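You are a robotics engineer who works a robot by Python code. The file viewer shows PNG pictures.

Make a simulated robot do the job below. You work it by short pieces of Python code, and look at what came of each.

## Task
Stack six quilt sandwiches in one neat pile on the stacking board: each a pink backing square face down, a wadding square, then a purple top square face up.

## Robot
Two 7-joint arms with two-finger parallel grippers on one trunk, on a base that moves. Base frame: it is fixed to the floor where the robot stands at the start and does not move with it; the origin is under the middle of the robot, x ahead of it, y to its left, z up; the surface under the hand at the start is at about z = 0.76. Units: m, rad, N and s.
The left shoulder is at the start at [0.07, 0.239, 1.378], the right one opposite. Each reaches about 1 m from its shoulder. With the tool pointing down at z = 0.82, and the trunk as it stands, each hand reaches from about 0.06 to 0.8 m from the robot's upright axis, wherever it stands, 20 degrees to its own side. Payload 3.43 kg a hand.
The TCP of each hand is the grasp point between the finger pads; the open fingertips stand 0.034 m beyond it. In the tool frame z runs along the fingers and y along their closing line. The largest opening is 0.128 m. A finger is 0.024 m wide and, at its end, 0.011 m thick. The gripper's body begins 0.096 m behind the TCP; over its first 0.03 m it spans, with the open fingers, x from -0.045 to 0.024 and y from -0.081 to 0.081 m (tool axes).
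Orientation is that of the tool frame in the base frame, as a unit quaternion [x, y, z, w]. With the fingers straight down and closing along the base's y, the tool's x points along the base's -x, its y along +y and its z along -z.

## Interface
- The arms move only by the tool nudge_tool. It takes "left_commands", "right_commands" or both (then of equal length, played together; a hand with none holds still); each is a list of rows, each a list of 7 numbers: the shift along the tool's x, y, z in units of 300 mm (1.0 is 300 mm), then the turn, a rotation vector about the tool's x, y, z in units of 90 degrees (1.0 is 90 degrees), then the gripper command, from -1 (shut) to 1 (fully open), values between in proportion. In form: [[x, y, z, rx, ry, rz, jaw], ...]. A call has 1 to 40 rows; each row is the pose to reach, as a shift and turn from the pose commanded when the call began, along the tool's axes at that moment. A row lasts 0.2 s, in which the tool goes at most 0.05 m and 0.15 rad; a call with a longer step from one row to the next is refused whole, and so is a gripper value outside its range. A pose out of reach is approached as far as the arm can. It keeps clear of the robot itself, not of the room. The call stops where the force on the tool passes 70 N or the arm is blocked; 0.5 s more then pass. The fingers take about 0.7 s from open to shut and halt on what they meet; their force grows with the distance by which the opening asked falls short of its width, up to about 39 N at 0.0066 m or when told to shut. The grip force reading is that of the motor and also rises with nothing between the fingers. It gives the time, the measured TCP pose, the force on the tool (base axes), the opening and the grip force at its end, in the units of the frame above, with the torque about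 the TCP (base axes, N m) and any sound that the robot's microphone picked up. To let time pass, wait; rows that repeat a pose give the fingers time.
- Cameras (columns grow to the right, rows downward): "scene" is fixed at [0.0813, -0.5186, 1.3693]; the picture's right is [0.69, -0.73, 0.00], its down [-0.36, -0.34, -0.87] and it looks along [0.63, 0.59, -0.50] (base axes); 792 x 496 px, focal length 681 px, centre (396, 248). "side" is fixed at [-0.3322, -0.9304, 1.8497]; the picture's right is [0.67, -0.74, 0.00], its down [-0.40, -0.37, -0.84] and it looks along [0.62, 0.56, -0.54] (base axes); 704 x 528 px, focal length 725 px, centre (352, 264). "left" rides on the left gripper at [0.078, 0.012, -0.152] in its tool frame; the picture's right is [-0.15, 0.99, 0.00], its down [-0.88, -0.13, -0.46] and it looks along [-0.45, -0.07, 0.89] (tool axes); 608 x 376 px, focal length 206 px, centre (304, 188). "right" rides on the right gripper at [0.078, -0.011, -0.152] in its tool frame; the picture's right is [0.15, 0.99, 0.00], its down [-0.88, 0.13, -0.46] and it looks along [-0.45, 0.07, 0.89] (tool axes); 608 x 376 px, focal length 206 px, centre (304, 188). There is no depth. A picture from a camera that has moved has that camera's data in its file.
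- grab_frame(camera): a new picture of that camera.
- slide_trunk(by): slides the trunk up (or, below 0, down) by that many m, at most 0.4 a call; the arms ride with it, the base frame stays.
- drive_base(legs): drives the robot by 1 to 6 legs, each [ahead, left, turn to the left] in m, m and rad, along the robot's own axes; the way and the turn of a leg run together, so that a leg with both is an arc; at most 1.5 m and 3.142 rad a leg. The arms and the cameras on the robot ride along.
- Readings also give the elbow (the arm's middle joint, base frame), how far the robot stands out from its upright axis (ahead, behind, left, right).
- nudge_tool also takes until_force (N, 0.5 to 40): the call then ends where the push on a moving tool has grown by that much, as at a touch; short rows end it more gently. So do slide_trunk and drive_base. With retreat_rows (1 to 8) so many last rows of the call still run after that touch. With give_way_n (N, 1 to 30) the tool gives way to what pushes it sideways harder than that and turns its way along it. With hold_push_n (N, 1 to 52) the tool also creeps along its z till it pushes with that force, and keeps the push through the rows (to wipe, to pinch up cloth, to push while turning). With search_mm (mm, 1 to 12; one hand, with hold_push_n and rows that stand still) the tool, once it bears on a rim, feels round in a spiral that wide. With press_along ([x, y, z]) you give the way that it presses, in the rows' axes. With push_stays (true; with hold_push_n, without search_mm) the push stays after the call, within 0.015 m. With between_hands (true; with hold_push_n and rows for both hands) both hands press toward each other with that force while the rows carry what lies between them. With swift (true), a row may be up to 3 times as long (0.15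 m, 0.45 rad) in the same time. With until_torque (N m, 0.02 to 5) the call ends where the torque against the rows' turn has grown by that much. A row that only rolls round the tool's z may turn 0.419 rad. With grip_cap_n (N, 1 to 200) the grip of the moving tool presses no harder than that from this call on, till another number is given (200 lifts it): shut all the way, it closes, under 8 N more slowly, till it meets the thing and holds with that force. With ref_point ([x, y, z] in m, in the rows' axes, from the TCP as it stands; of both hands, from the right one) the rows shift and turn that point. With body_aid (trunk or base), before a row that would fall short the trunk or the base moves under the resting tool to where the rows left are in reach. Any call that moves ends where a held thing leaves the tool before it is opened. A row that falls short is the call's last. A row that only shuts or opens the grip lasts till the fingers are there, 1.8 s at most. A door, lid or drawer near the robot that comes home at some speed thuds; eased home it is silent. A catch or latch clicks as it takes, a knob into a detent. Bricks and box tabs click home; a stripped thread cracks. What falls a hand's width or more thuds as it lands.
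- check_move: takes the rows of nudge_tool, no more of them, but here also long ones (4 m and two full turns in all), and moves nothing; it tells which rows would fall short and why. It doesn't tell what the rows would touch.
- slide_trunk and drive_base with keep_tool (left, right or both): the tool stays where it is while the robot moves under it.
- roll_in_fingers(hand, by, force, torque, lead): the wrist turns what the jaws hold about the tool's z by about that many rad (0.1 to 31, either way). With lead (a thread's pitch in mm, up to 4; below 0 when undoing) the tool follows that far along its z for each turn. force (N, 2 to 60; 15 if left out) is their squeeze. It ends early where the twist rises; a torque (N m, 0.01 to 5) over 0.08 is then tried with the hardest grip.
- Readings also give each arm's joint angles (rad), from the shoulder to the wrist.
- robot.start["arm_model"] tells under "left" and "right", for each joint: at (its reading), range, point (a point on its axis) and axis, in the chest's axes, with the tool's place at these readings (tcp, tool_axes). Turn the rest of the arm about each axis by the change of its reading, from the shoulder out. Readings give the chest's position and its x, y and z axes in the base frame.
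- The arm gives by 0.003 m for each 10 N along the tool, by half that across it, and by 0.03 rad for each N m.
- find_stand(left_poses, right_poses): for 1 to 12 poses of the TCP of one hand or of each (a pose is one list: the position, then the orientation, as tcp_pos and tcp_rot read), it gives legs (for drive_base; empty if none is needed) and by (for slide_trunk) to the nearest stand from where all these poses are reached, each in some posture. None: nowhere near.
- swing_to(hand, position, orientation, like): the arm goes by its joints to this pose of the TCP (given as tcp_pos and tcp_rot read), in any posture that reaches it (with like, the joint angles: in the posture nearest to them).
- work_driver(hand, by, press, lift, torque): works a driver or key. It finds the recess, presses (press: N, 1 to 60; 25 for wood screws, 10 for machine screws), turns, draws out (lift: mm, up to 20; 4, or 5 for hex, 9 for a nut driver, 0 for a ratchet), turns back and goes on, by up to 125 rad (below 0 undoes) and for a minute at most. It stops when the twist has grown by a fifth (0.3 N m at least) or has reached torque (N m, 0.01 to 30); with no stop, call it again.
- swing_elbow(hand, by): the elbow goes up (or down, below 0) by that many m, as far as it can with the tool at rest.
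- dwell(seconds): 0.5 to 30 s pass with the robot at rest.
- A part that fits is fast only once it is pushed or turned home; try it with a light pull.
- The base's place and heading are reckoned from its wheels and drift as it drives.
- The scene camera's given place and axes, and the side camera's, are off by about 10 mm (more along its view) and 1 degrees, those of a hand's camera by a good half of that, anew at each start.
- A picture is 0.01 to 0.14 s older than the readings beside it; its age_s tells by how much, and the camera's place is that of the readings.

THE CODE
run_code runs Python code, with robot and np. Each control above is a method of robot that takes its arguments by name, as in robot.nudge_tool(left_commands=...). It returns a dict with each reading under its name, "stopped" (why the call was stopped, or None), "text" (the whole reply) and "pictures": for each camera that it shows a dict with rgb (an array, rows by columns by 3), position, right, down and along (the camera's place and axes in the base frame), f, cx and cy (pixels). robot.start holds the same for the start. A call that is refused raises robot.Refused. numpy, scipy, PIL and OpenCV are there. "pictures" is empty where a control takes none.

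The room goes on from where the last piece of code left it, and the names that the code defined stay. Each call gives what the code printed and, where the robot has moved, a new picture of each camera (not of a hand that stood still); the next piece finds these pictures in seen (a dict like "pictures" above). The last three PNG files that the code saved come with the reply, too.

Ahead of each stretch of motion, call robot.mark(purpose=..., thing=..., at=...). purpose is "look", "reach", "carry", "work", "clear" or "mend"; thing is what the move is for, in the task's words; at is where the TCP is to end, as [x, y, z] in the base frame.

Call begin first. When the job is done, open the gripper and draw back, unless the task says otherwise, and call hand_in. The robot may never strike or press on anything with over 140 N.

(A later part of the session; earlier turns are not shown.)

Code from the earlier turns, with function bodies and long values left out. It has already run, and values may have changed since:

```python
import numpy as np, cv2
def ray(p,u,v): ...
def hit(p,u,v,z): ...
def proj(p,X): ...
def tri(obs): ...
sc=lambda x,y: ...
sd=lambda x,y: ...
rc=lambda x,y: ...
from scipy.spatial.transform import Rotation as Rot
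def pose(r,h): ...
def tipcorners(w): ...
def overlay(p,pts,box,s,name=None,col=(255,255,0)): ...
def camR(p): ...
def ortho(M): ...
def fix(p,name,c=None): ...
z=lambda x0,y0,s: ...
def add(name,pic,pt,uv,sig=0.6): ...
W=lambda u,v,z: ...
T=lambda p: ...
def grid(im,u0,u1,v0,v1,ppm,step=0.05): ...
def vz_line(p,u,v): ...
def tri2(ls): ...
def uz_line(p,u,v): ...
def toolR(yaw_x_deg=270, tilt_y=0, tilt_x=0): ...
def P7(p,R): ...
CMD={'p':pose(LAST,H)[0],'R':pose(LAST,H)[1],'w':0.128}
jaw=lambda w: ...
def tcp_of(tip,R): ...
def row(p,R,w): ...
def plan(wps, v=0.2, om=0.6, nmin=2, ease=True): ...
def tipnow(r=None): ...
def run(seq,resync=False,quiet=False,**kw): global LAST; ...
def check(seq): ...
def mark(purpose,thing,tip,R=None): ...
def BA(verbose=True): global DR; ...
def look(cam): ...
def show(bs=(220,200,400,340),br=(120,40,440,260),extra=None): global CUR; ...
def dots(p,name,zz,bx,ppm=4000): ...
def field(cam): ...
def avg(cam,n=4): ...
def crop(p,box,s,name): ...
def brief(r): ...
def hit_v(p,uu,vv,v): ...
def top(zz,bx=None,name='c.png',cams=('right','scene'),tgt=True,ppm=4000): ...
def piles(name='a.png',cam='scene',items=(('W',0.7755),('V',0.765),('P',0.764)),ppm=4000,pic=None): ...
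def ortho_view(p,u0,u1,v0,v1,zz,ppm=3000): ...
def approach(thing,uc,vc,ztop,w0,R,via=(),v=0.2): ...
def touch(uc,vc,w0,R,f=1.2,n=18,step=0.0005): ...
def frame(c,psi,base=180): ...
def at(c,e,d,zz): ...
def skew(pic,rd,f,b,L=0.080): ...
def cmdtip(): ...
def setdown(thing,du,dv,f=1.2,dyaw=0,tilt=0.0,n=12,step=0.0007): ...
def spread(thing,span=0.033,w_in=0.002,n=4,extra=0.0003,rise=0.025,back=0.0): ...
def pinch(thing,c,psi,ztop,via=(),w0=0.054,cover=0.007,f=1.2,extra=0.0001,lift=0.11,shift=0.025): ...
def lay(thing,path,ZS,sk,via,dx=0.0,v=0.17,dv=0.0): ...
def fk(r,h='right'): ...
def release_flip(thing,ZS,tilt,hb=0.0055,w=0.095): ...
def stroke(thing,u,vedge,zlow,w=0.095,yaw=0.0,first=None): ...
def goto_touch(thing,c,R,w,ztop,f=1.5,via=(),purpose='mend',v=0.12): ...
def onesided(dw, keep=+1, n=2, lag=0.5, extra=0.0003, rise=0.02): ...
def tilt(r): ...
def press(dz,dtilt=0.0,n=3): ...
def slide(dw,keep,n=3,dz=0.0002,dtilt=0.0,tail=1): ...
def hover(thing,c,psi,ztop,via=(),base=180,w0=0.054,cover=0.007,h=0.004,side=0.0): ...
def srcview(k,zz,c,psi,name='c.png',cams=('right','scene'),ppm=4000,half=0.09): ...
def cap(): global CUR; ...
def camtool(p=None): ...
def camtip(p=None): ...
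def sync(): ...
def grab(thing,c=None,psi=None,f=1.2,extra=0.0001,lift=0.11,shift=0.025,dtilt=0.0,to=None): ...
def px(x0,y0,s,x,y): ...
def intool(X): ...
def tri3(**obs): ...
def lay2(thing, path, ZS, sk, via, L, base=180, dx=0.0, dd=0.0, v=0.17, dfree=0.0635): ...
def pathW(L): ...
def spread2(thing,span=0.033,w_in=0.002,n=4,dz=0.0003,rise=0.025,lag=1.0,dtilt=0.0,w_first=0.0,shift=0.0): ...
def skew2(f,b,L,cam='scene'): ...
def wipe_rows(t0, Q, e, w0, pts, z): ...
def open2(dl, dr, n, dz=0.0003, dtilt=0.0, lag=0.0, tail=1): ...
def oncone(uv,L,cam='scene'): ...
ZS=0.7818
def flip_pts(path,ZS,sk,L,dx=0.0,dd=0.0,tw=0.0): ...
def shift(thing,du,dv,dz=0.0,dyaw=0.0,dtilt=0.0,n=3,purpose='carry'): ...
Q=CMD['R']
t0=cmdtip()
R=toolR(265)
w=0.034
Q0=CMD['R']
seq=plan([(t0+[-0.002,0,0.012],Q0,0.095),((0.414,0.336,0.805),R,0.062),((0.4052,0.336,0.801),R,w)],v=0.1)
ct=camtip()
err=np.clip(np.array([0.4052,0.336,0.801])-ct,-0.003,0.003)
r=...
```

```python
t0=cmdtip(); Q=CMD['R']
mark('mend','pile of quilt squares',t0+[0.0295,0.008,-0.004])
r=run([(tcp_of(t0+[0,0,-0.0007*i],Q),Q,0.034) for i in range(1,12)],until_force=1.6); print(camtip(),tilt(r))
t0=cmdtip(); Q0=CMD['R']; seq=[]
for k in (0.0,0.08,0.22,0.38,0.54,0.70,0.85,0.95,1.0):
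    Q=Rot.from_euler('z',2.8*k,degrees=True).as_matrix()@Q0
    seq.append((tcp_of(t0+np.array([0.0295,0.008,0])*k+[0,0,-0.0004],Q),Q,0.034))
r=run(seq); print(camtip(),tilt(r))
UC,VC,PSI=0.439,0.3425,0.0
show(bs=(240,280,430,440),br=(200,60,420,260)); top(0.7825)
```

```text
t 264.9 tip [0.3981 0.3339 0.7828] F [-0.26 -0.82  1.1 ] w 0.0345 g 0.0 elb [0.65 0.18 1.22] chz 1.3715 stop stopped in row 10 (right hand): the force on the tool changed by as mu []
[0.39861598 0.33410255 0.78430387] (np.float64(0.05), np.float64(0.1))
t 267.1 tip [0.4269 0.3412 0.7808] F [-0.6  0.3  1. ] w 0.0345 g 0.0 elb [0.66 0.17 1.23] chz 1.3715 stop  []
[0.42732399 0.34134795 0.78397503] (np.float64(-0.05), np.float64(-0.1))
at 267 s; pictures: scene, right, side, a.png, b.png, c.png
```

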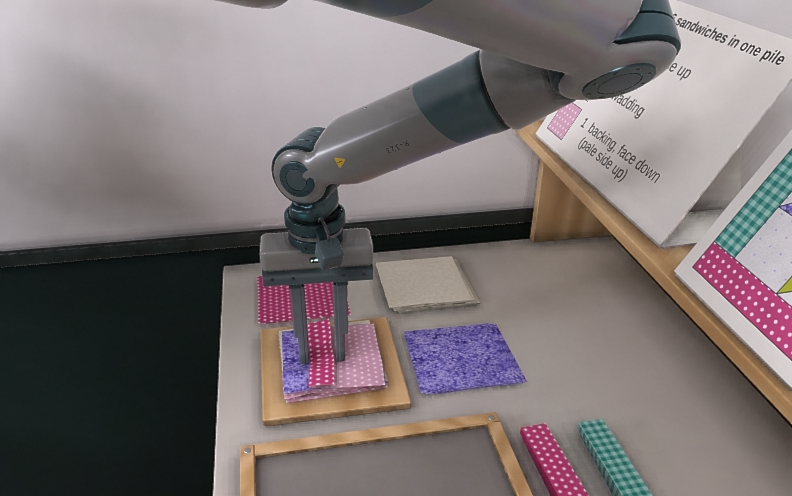

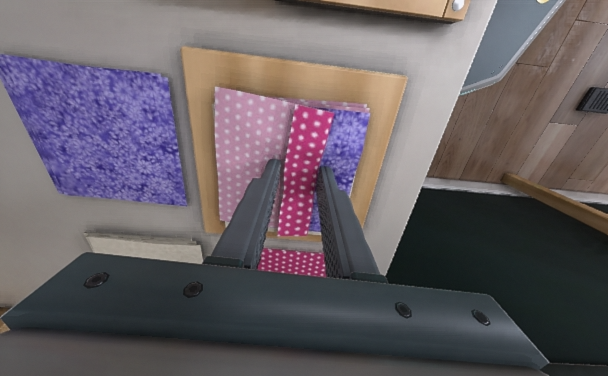

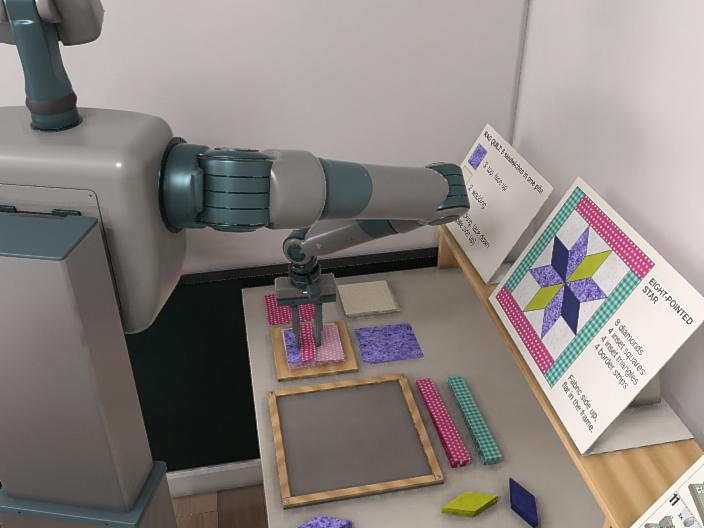

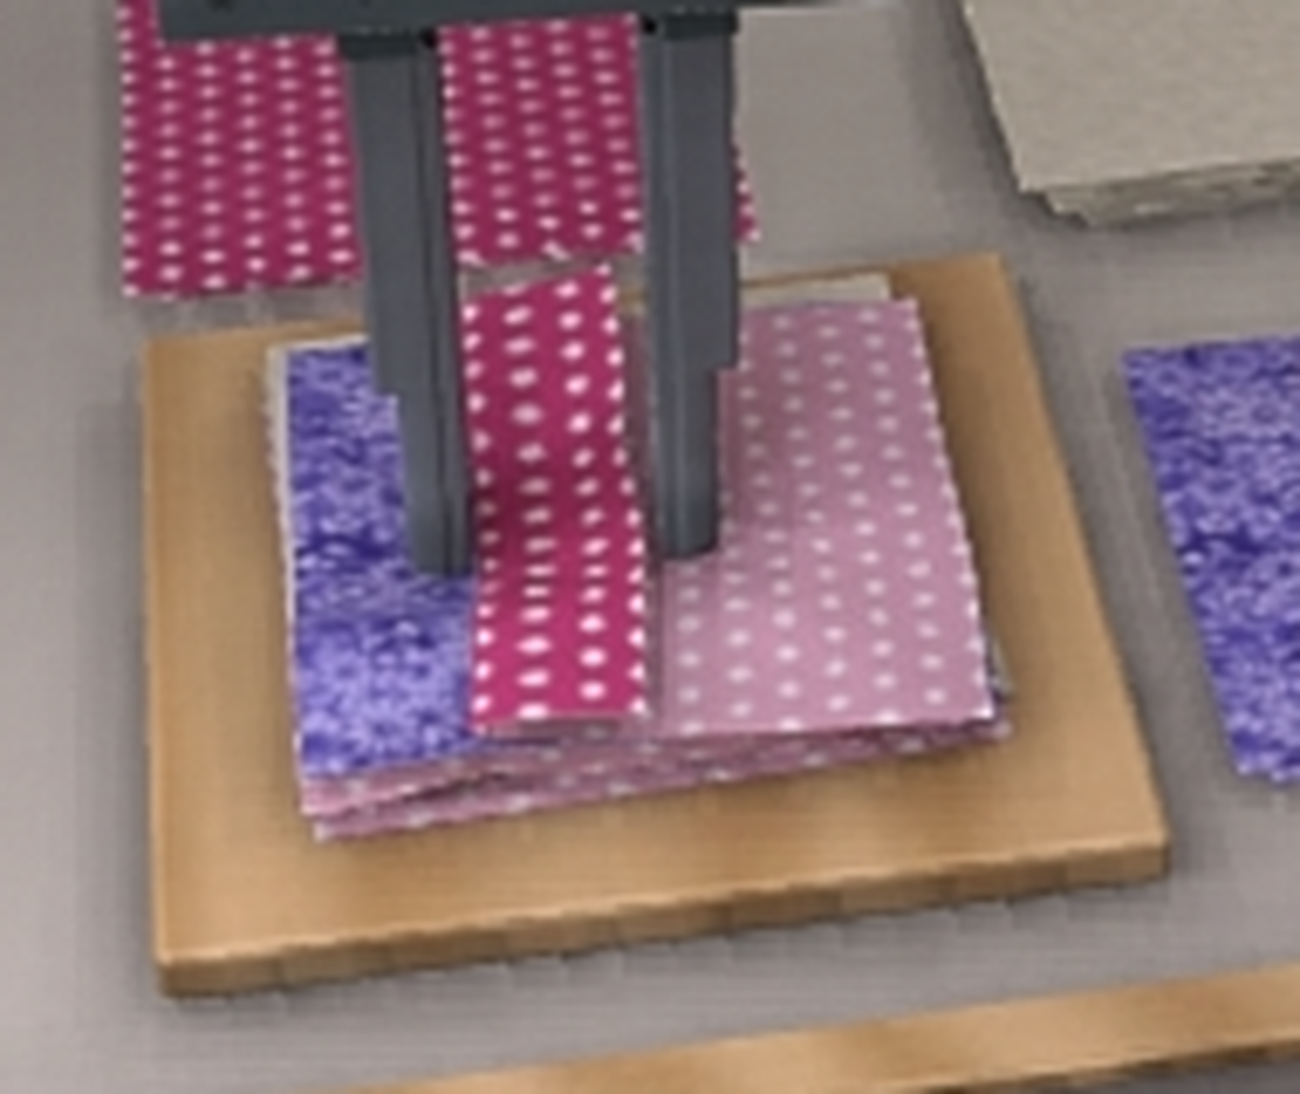

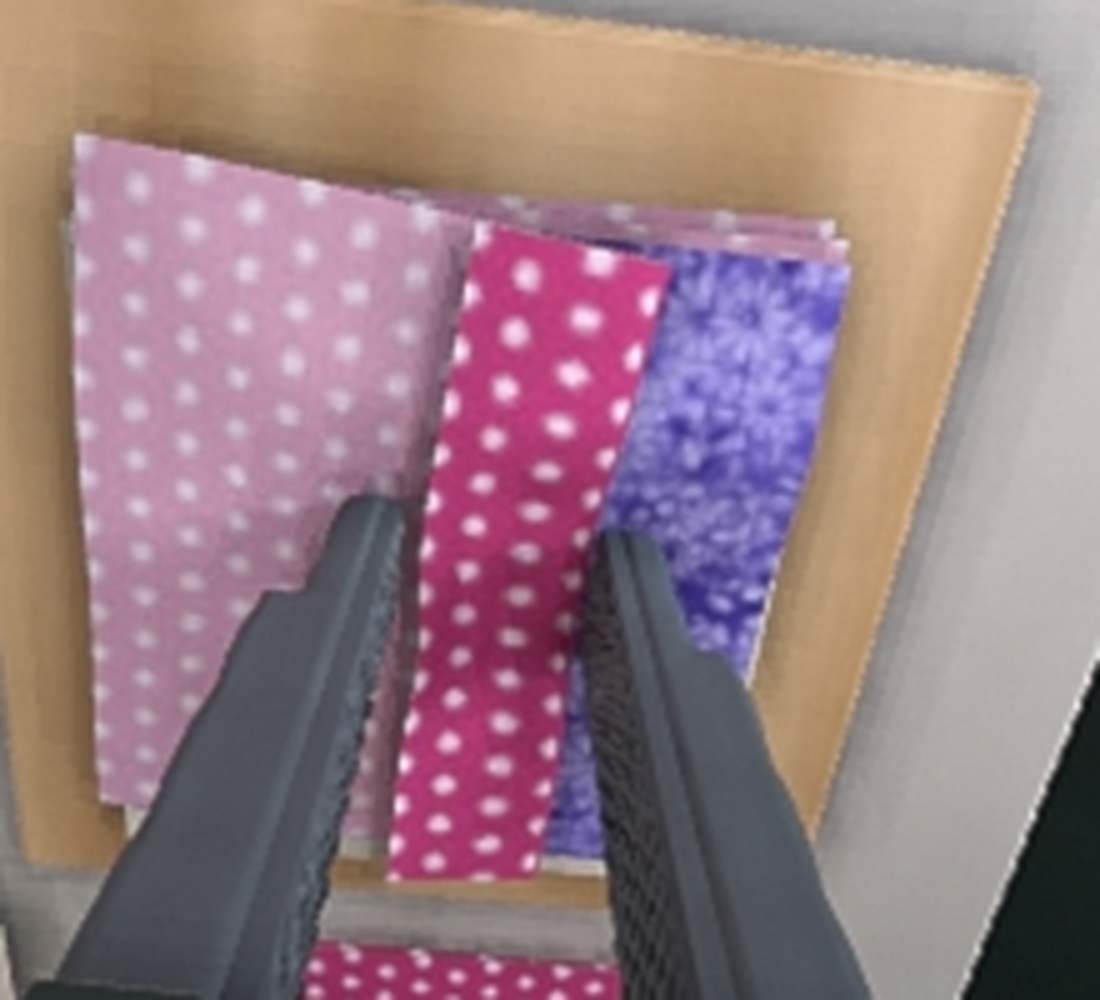

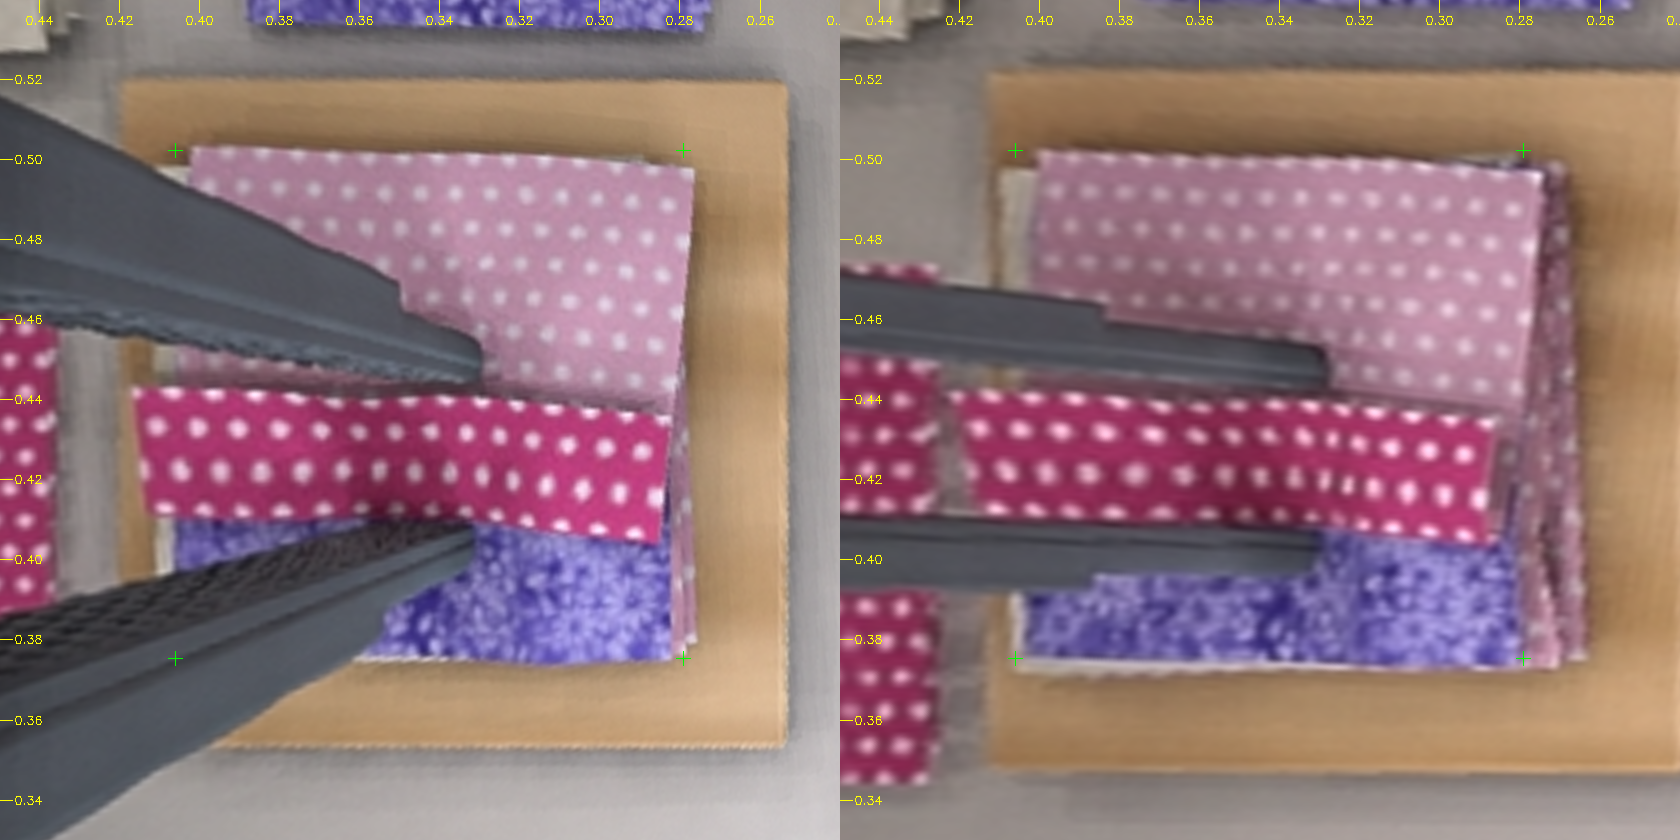

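```python
UC,VC,PSI=0.4365,0.3435,0.5
t0=cmdtip(); Q=CMD['R']; print(t0)
mark('work','pink backing square',t0+[0.001,0,0.003])
r=run([(tcp_of(t0+[0.001,0,0.0034],Q),Q,0.034)]); print(camtip())
cap(); top(0.7825); crop(avg('scene',4),(285,305,365,400),12,'a.png')
```

```text
[0.42756074 0.34191407 0.78240007]
t 267.8 tip [0.4294 0.3418 0.7853] F [ 0.38 -0.84 -0.5 ] w 0.0345 g 0.0 elb [0.66 0.17 1.23] chz 1.3715 stop  []
[0.4300494  0.34176292 0.78618859]
at 268 s; pictures: scene, side, c.png, a.png
```

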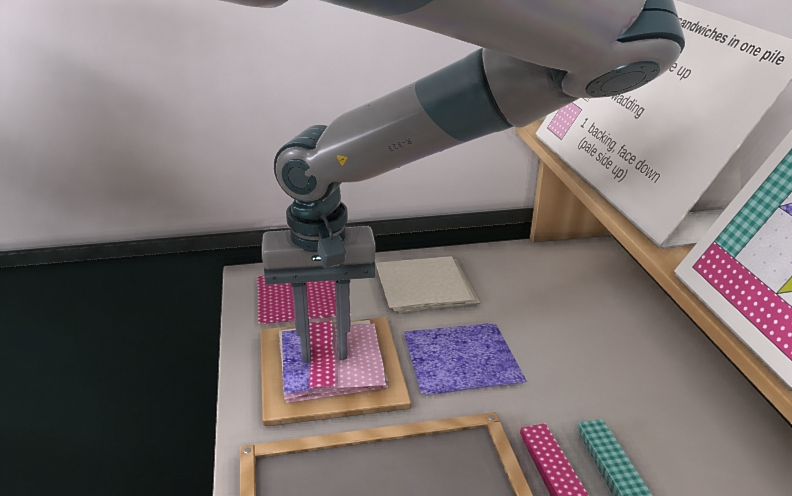

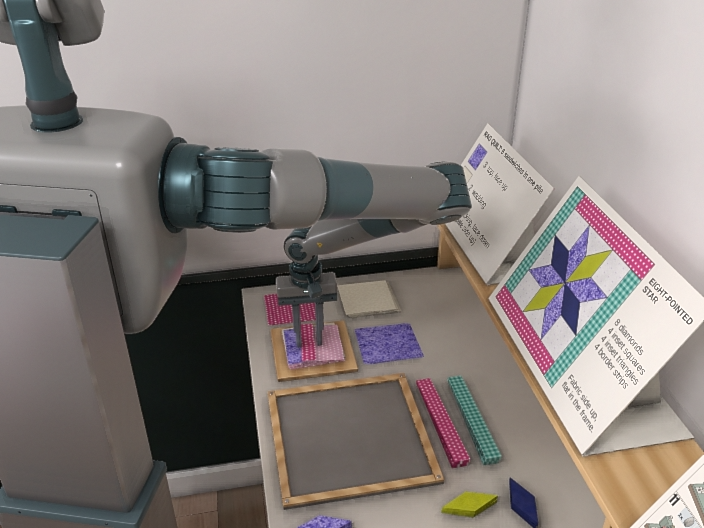

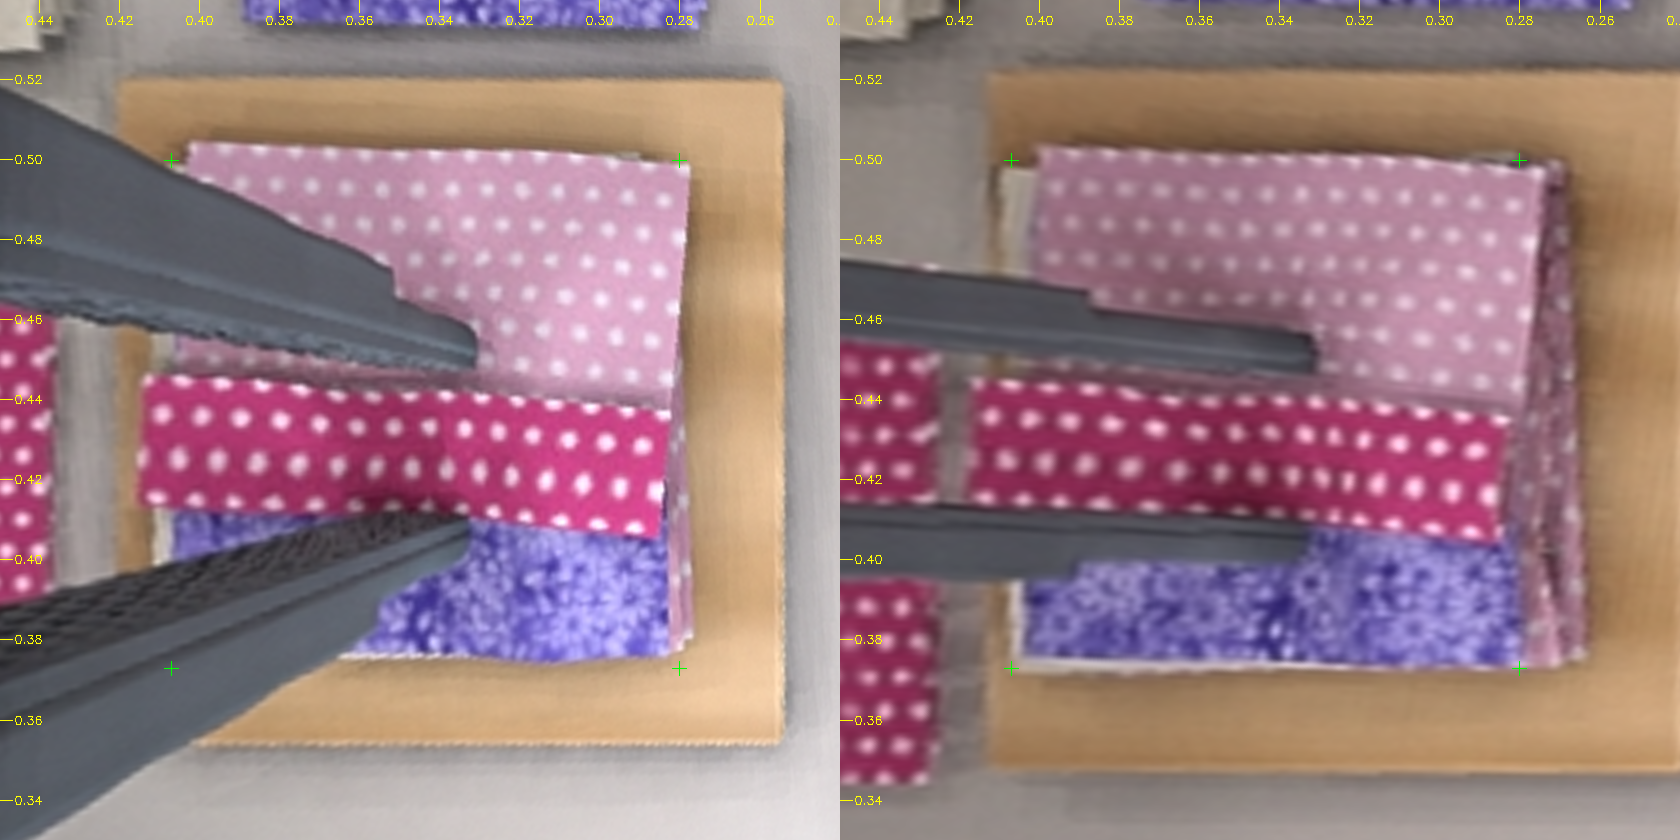

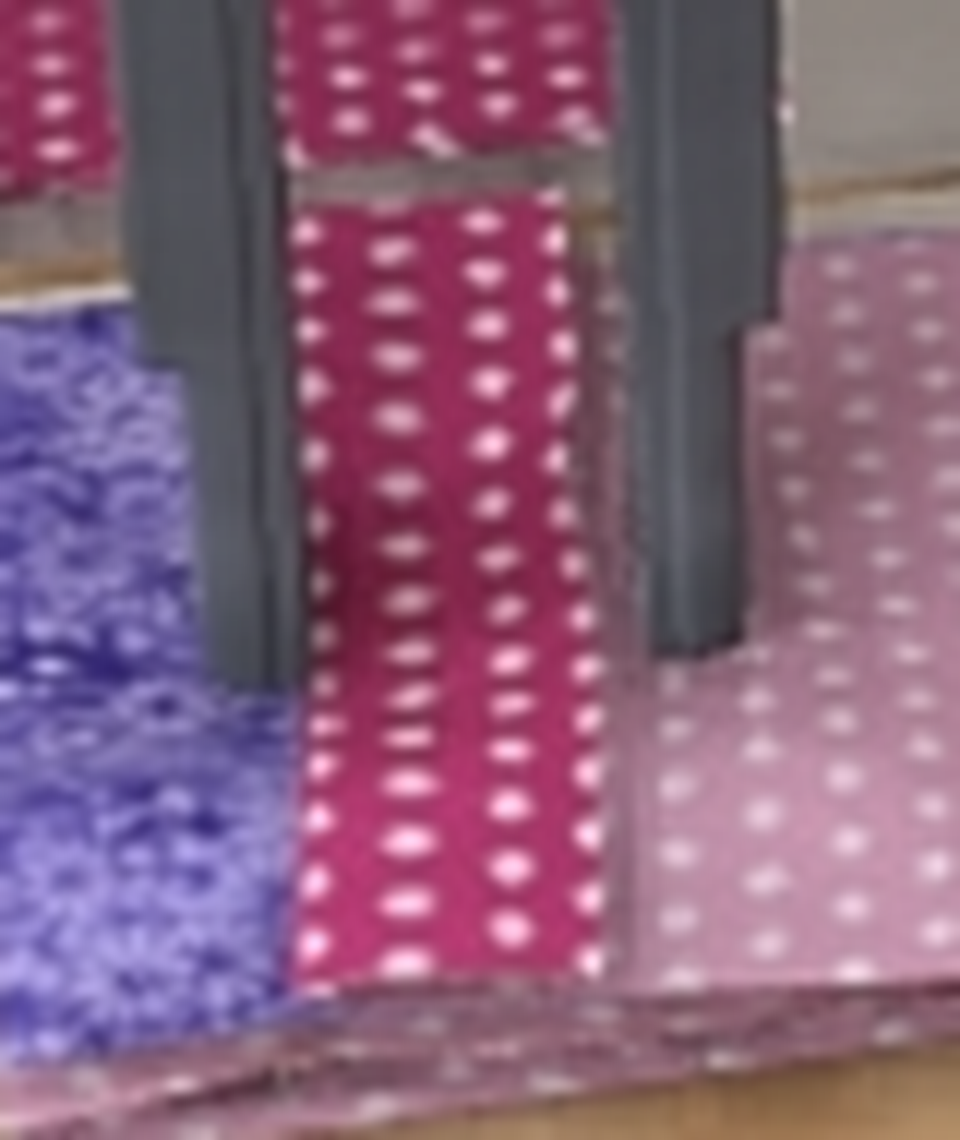

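```python
t0=cmdtip(); Q=CMD['R']; e=T(Q[:,1])[:2]; w0=0.034
mark('work','pink backing square',at(t0,e,0.058,t0[2]+0.018))
r=run([(tcp_of(at(t0,e,d,t0[2]+dz),Q),Q,w) for d,dz,w in((0.002,-0.0006,0.034),(0.004,-0.0006,0.030),(0.0055,-0.0002,0.026),(0.0075,0.0025,0.026))]); print(camtip())
cap(); top(0.7825); crop(avg('scene',4),(285,305,365,400),12,'a.png')
```

```text
t 269.3 tip [0.4197 0.3424 0.7875] F [-0.42 -0.44 -0.2 ] w 0.0264 g 0.0 elb [0.66 0.18 1.23] chz 1.3715 stop  []
[0.42093099 0.34275417 0.78911407]
at 269 s; pictures: scene, right, side, c.png, a.png
```

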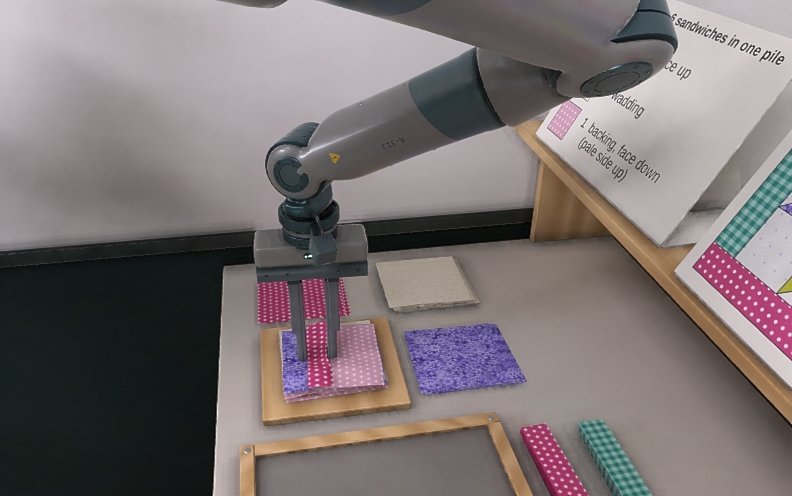

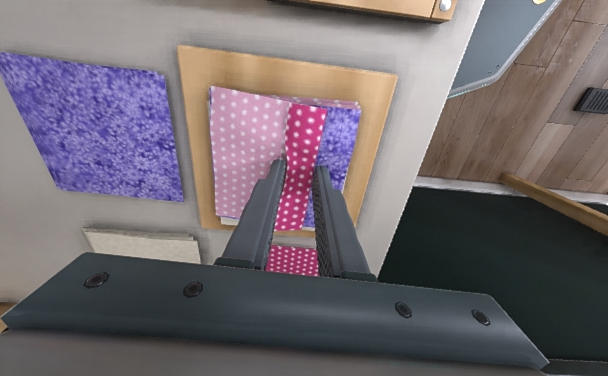

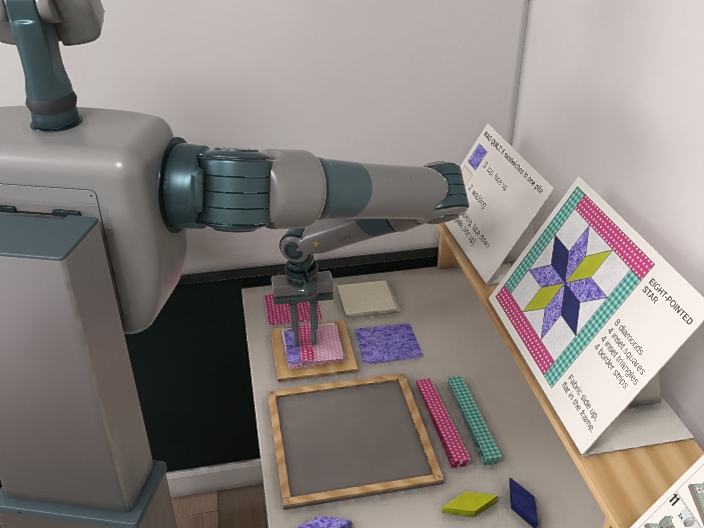

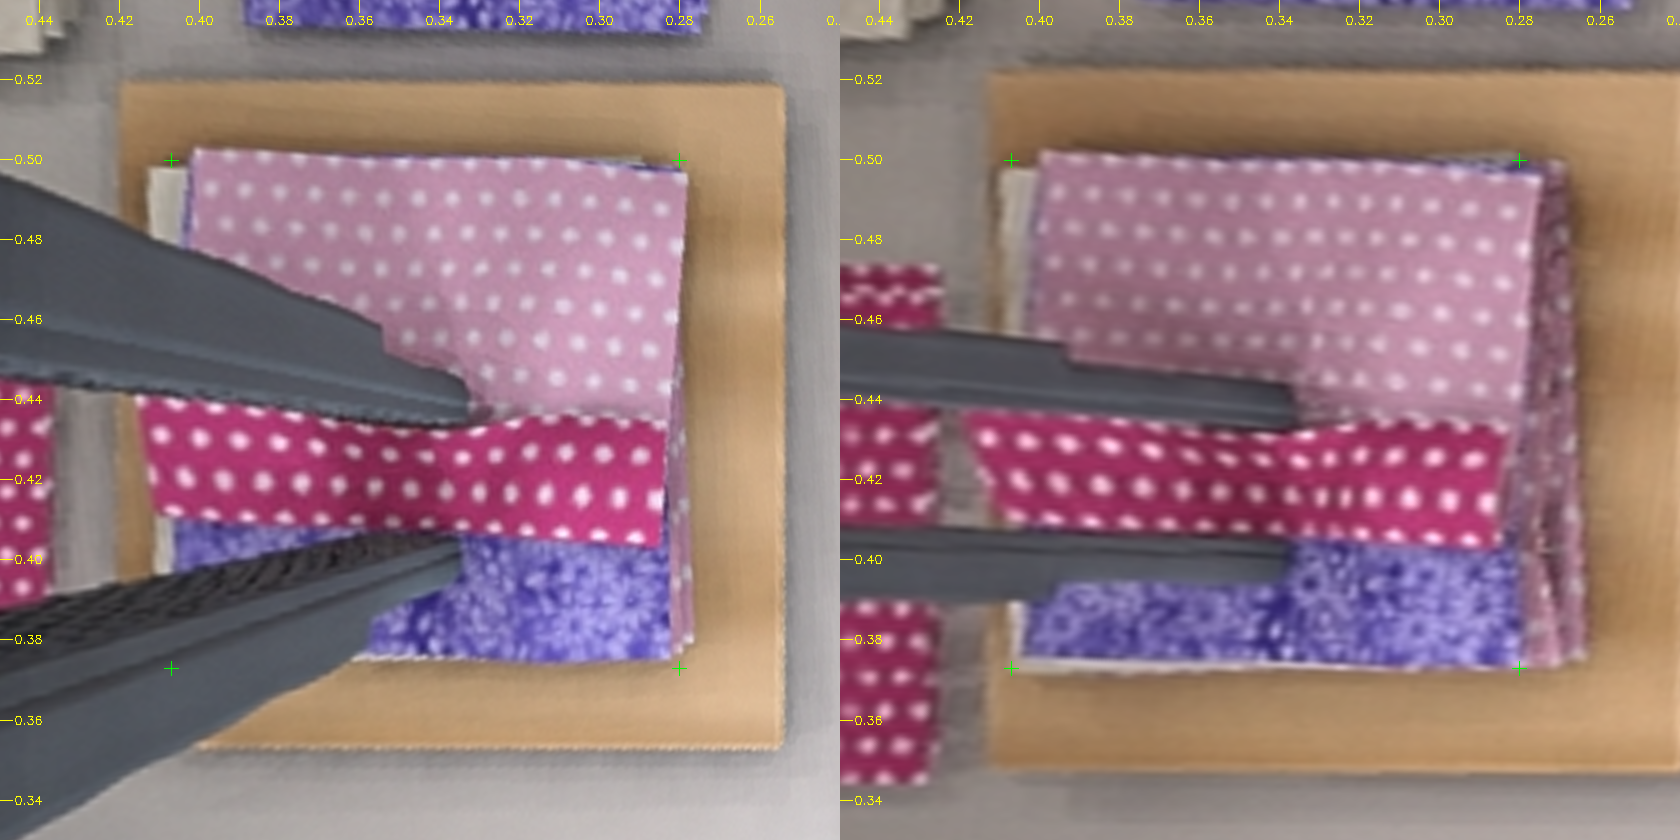

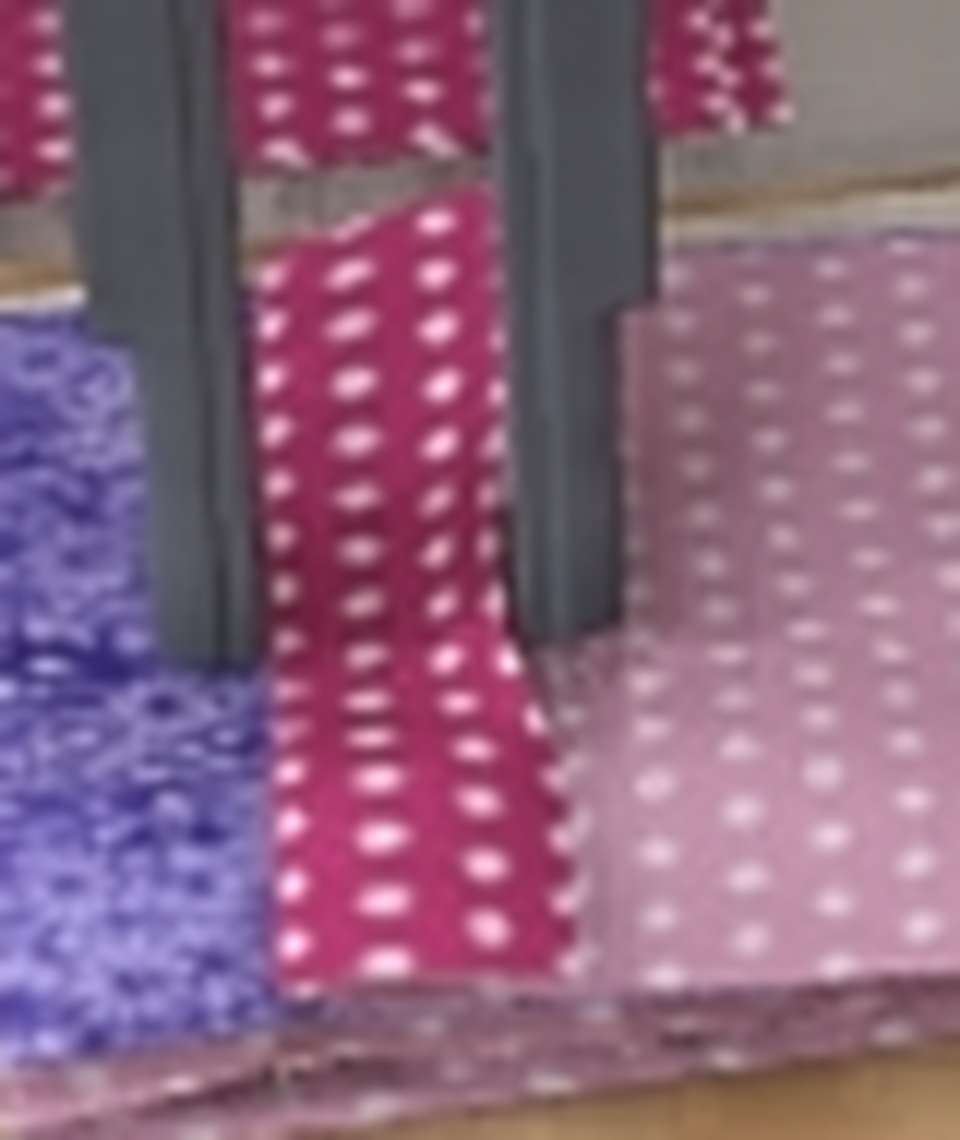

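```python
t0=cmdtip(); Q=CMD['R']; e=T(Q[:,1])[:2]
mark('work','pink backing square',at(t0,e,0.052,t0[2]))
r=run([(tcp_of(at(t0,e,d,t0[2]+dz),Q),Q,0.026) for d,dz in((0.004,0.0055),(0.011,0.011),(0.022,0.0145),(0.035,0.0145),(0.045,0.009),(0.051,0.002),(0.052,-0.001))]); print(camtip())
show(bs=(240,280,430,440),br=(160,40,460,260)); top(0.7825)
```

```text
t 271.3 tip [0.3679 0.3464 0.7869] F [-0.18 -0.26 -0.3 ] w 0.0264 g 0.0 elb [0.63 0.21 1.21] chz 1.3715 stop  []
[0.36920938 0.34445567 0.78795984]
at 271 s; pictures: scene, right, side, a.png, b.png, c.png
```

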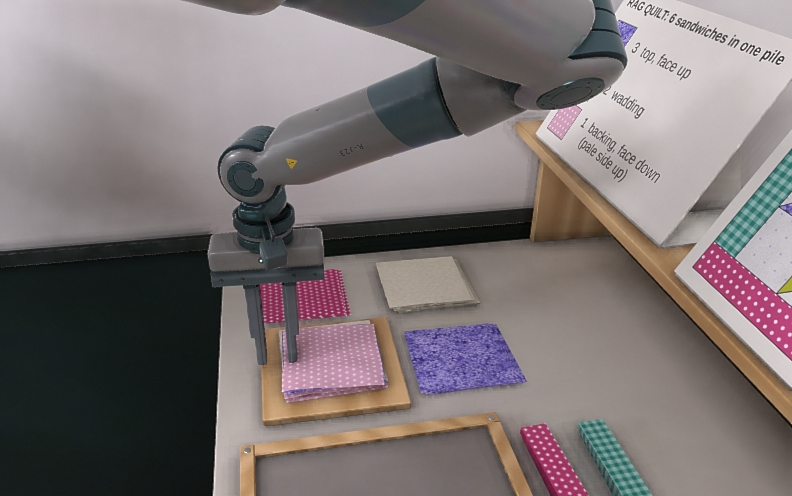

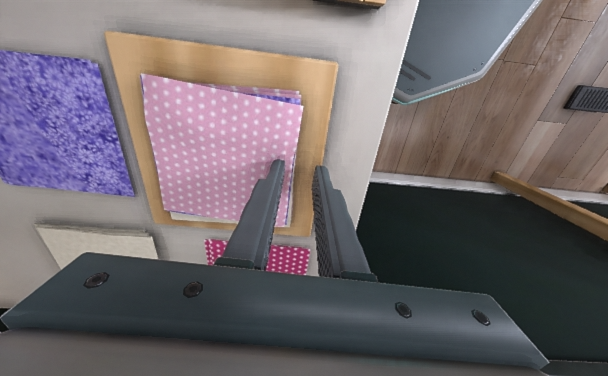

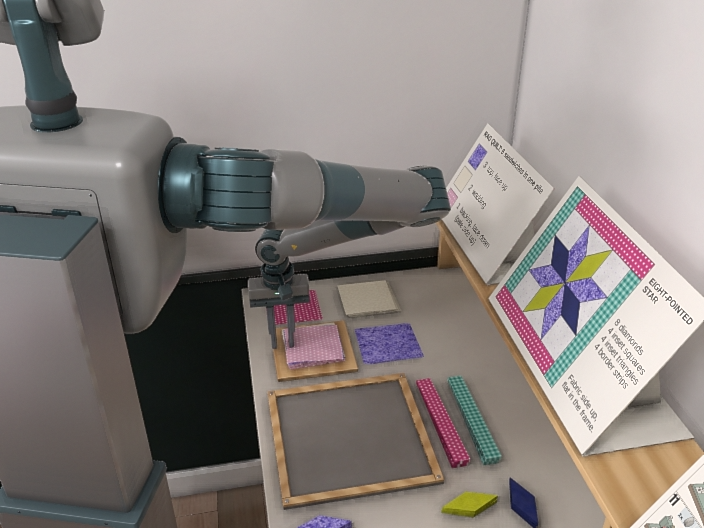

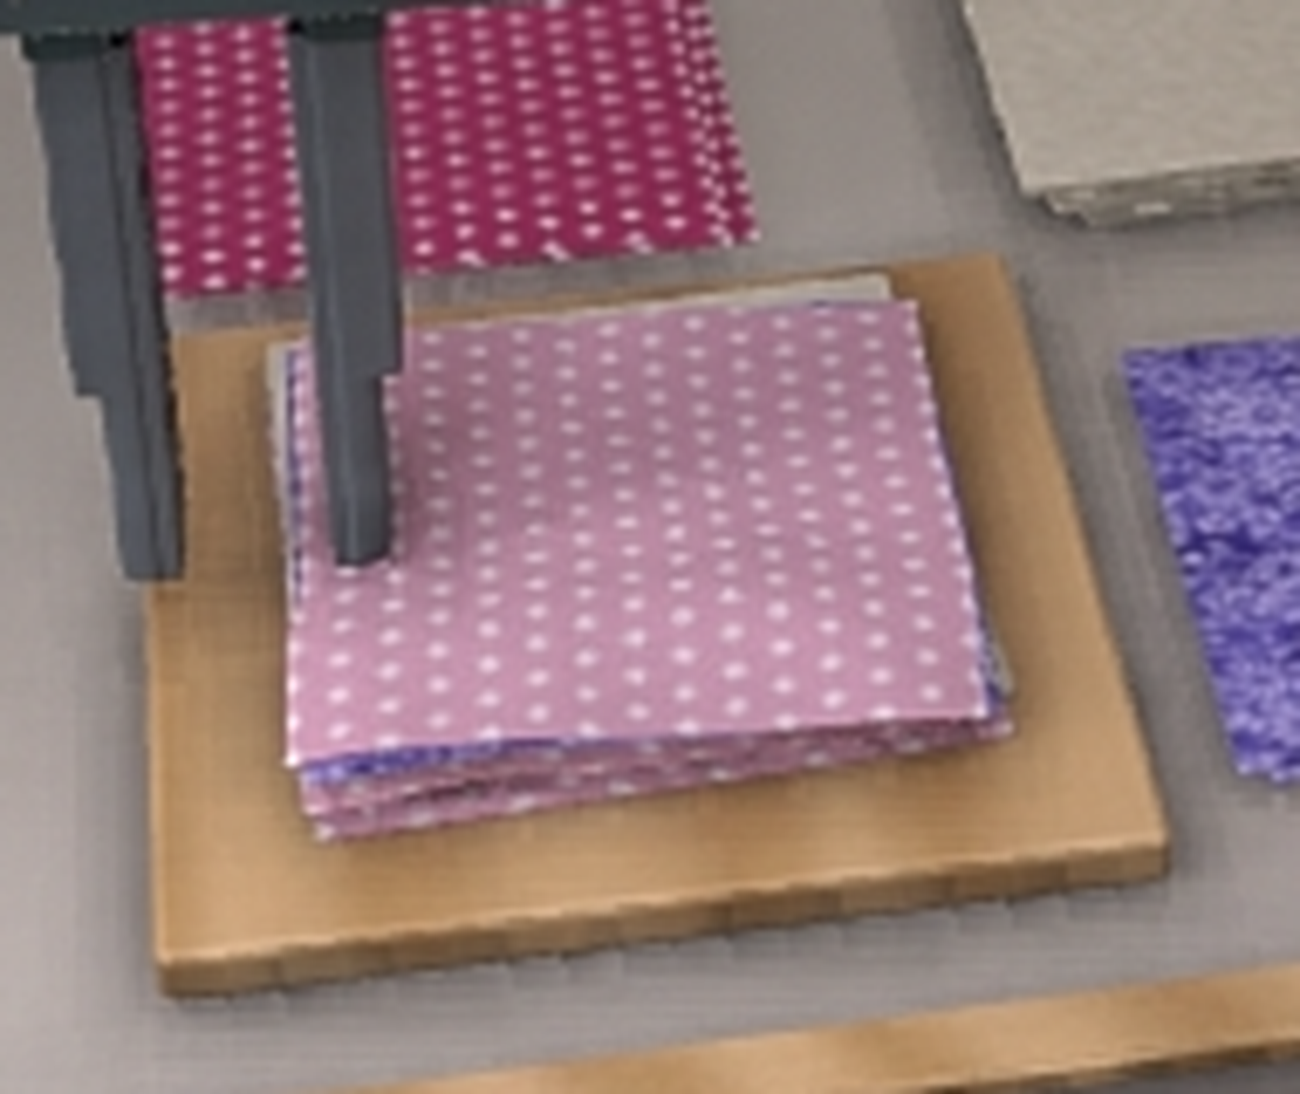

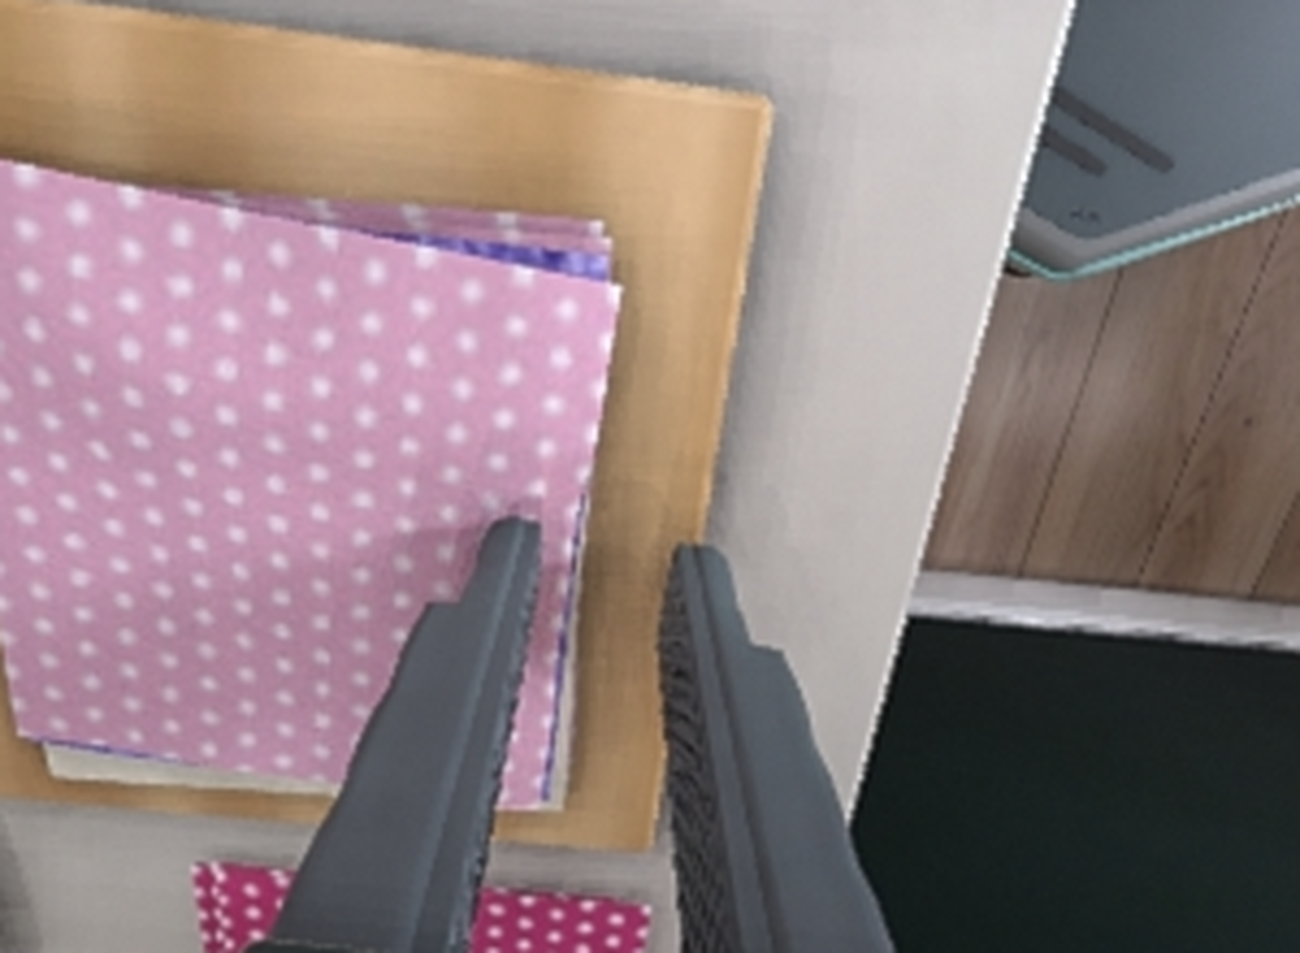

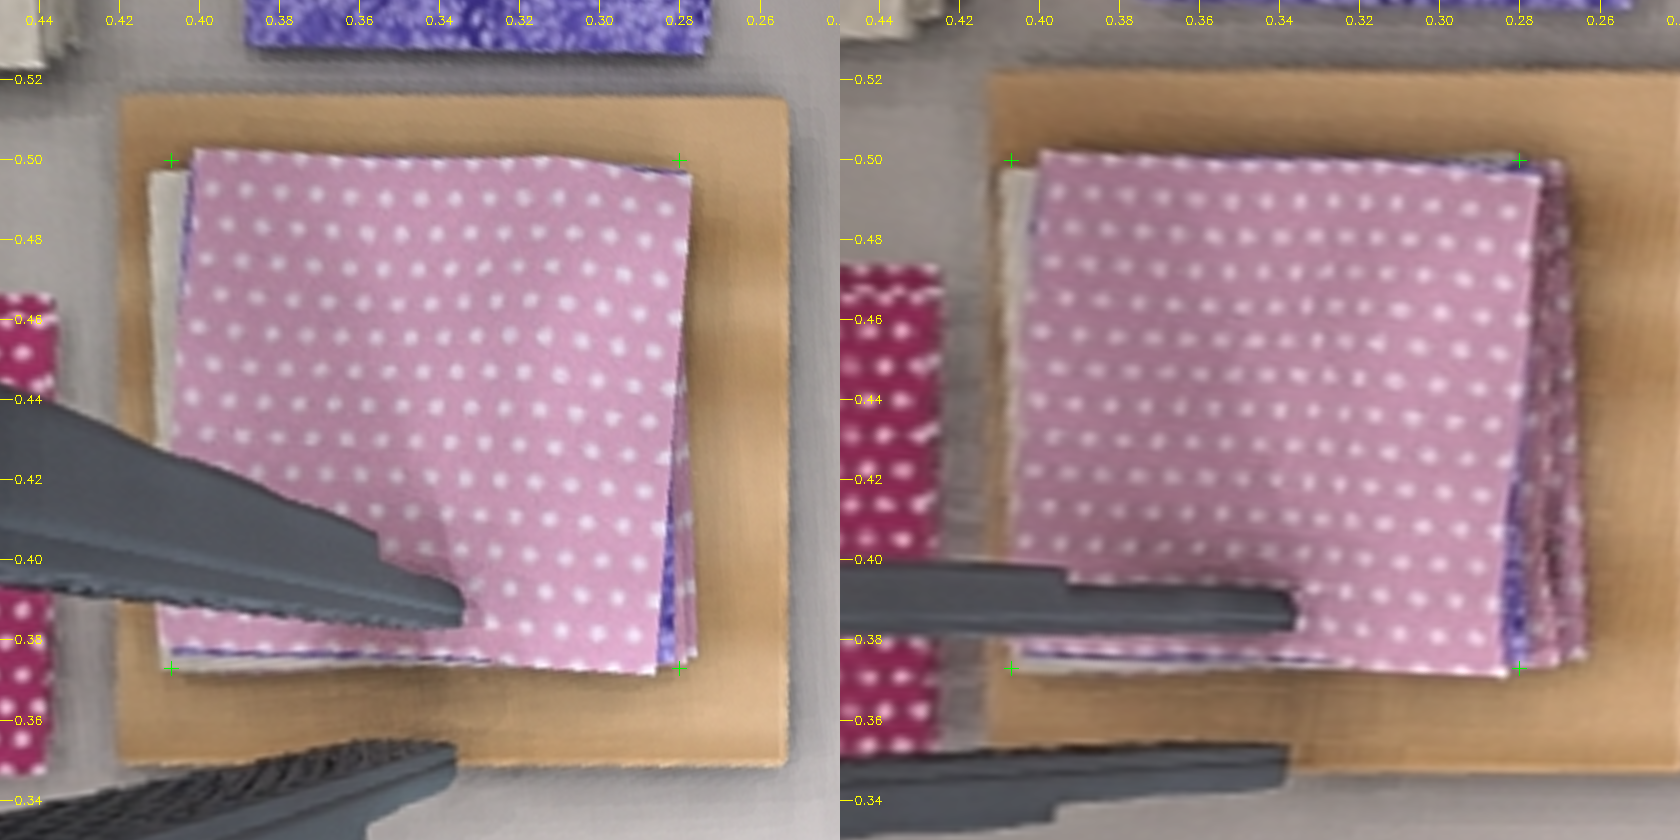

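```python
UC,VC,PSI=0.4362,0.344,0.0
S=avg('scene'); piles('a.png',pic=S,items=(('W',0.7702),('V',0.763)))
```

```text
at 271 s; pictures: a.png
```

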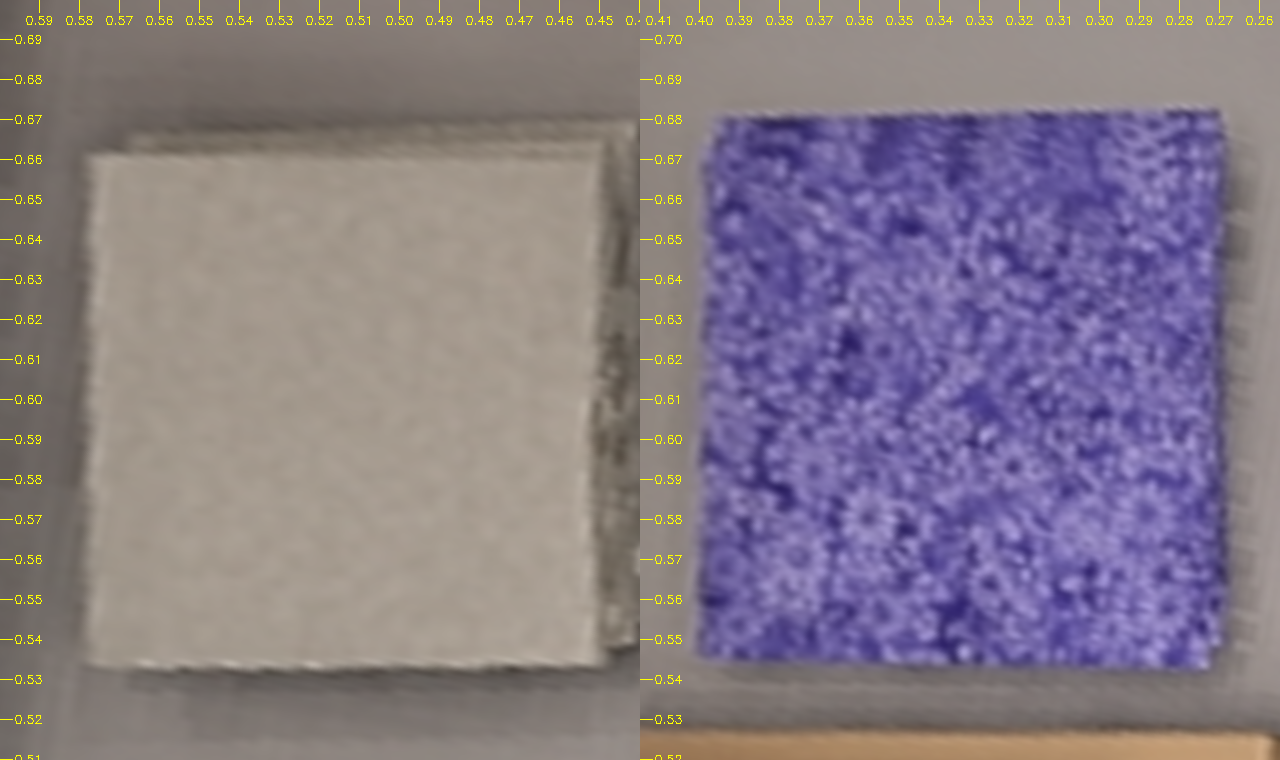

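```python
t0=camtip()
hover('wadding square',(0.5973,0.515),0.0,0.7713,via=[(t0+[0.003,0.002,0.02],toolR(264)),((0.48,0.42,0.818),toolR(222))],h=0.003)
print(camtip().round(4))
cap(); srcview('W',0.770,(0.5973,0.515),0.0); top(0.7825,name='b.png',cams=('scene',))
```

```text
t 275.3 tip [0.5987 0.4839 0.7758] F [-0.38 -0.66  1.1 ] w 0.0535 g 0.0 elb [0.64 0.19 1.21] chz 1.3701 stop  []
aim [0.5973 0.4855 0.7713] tilt (np.float64(-0.22), np.float64(-0.07))
[0.5985 0.483  0.7765]
at 275 s; pictures: scene, right, side, c.png, b.png
```

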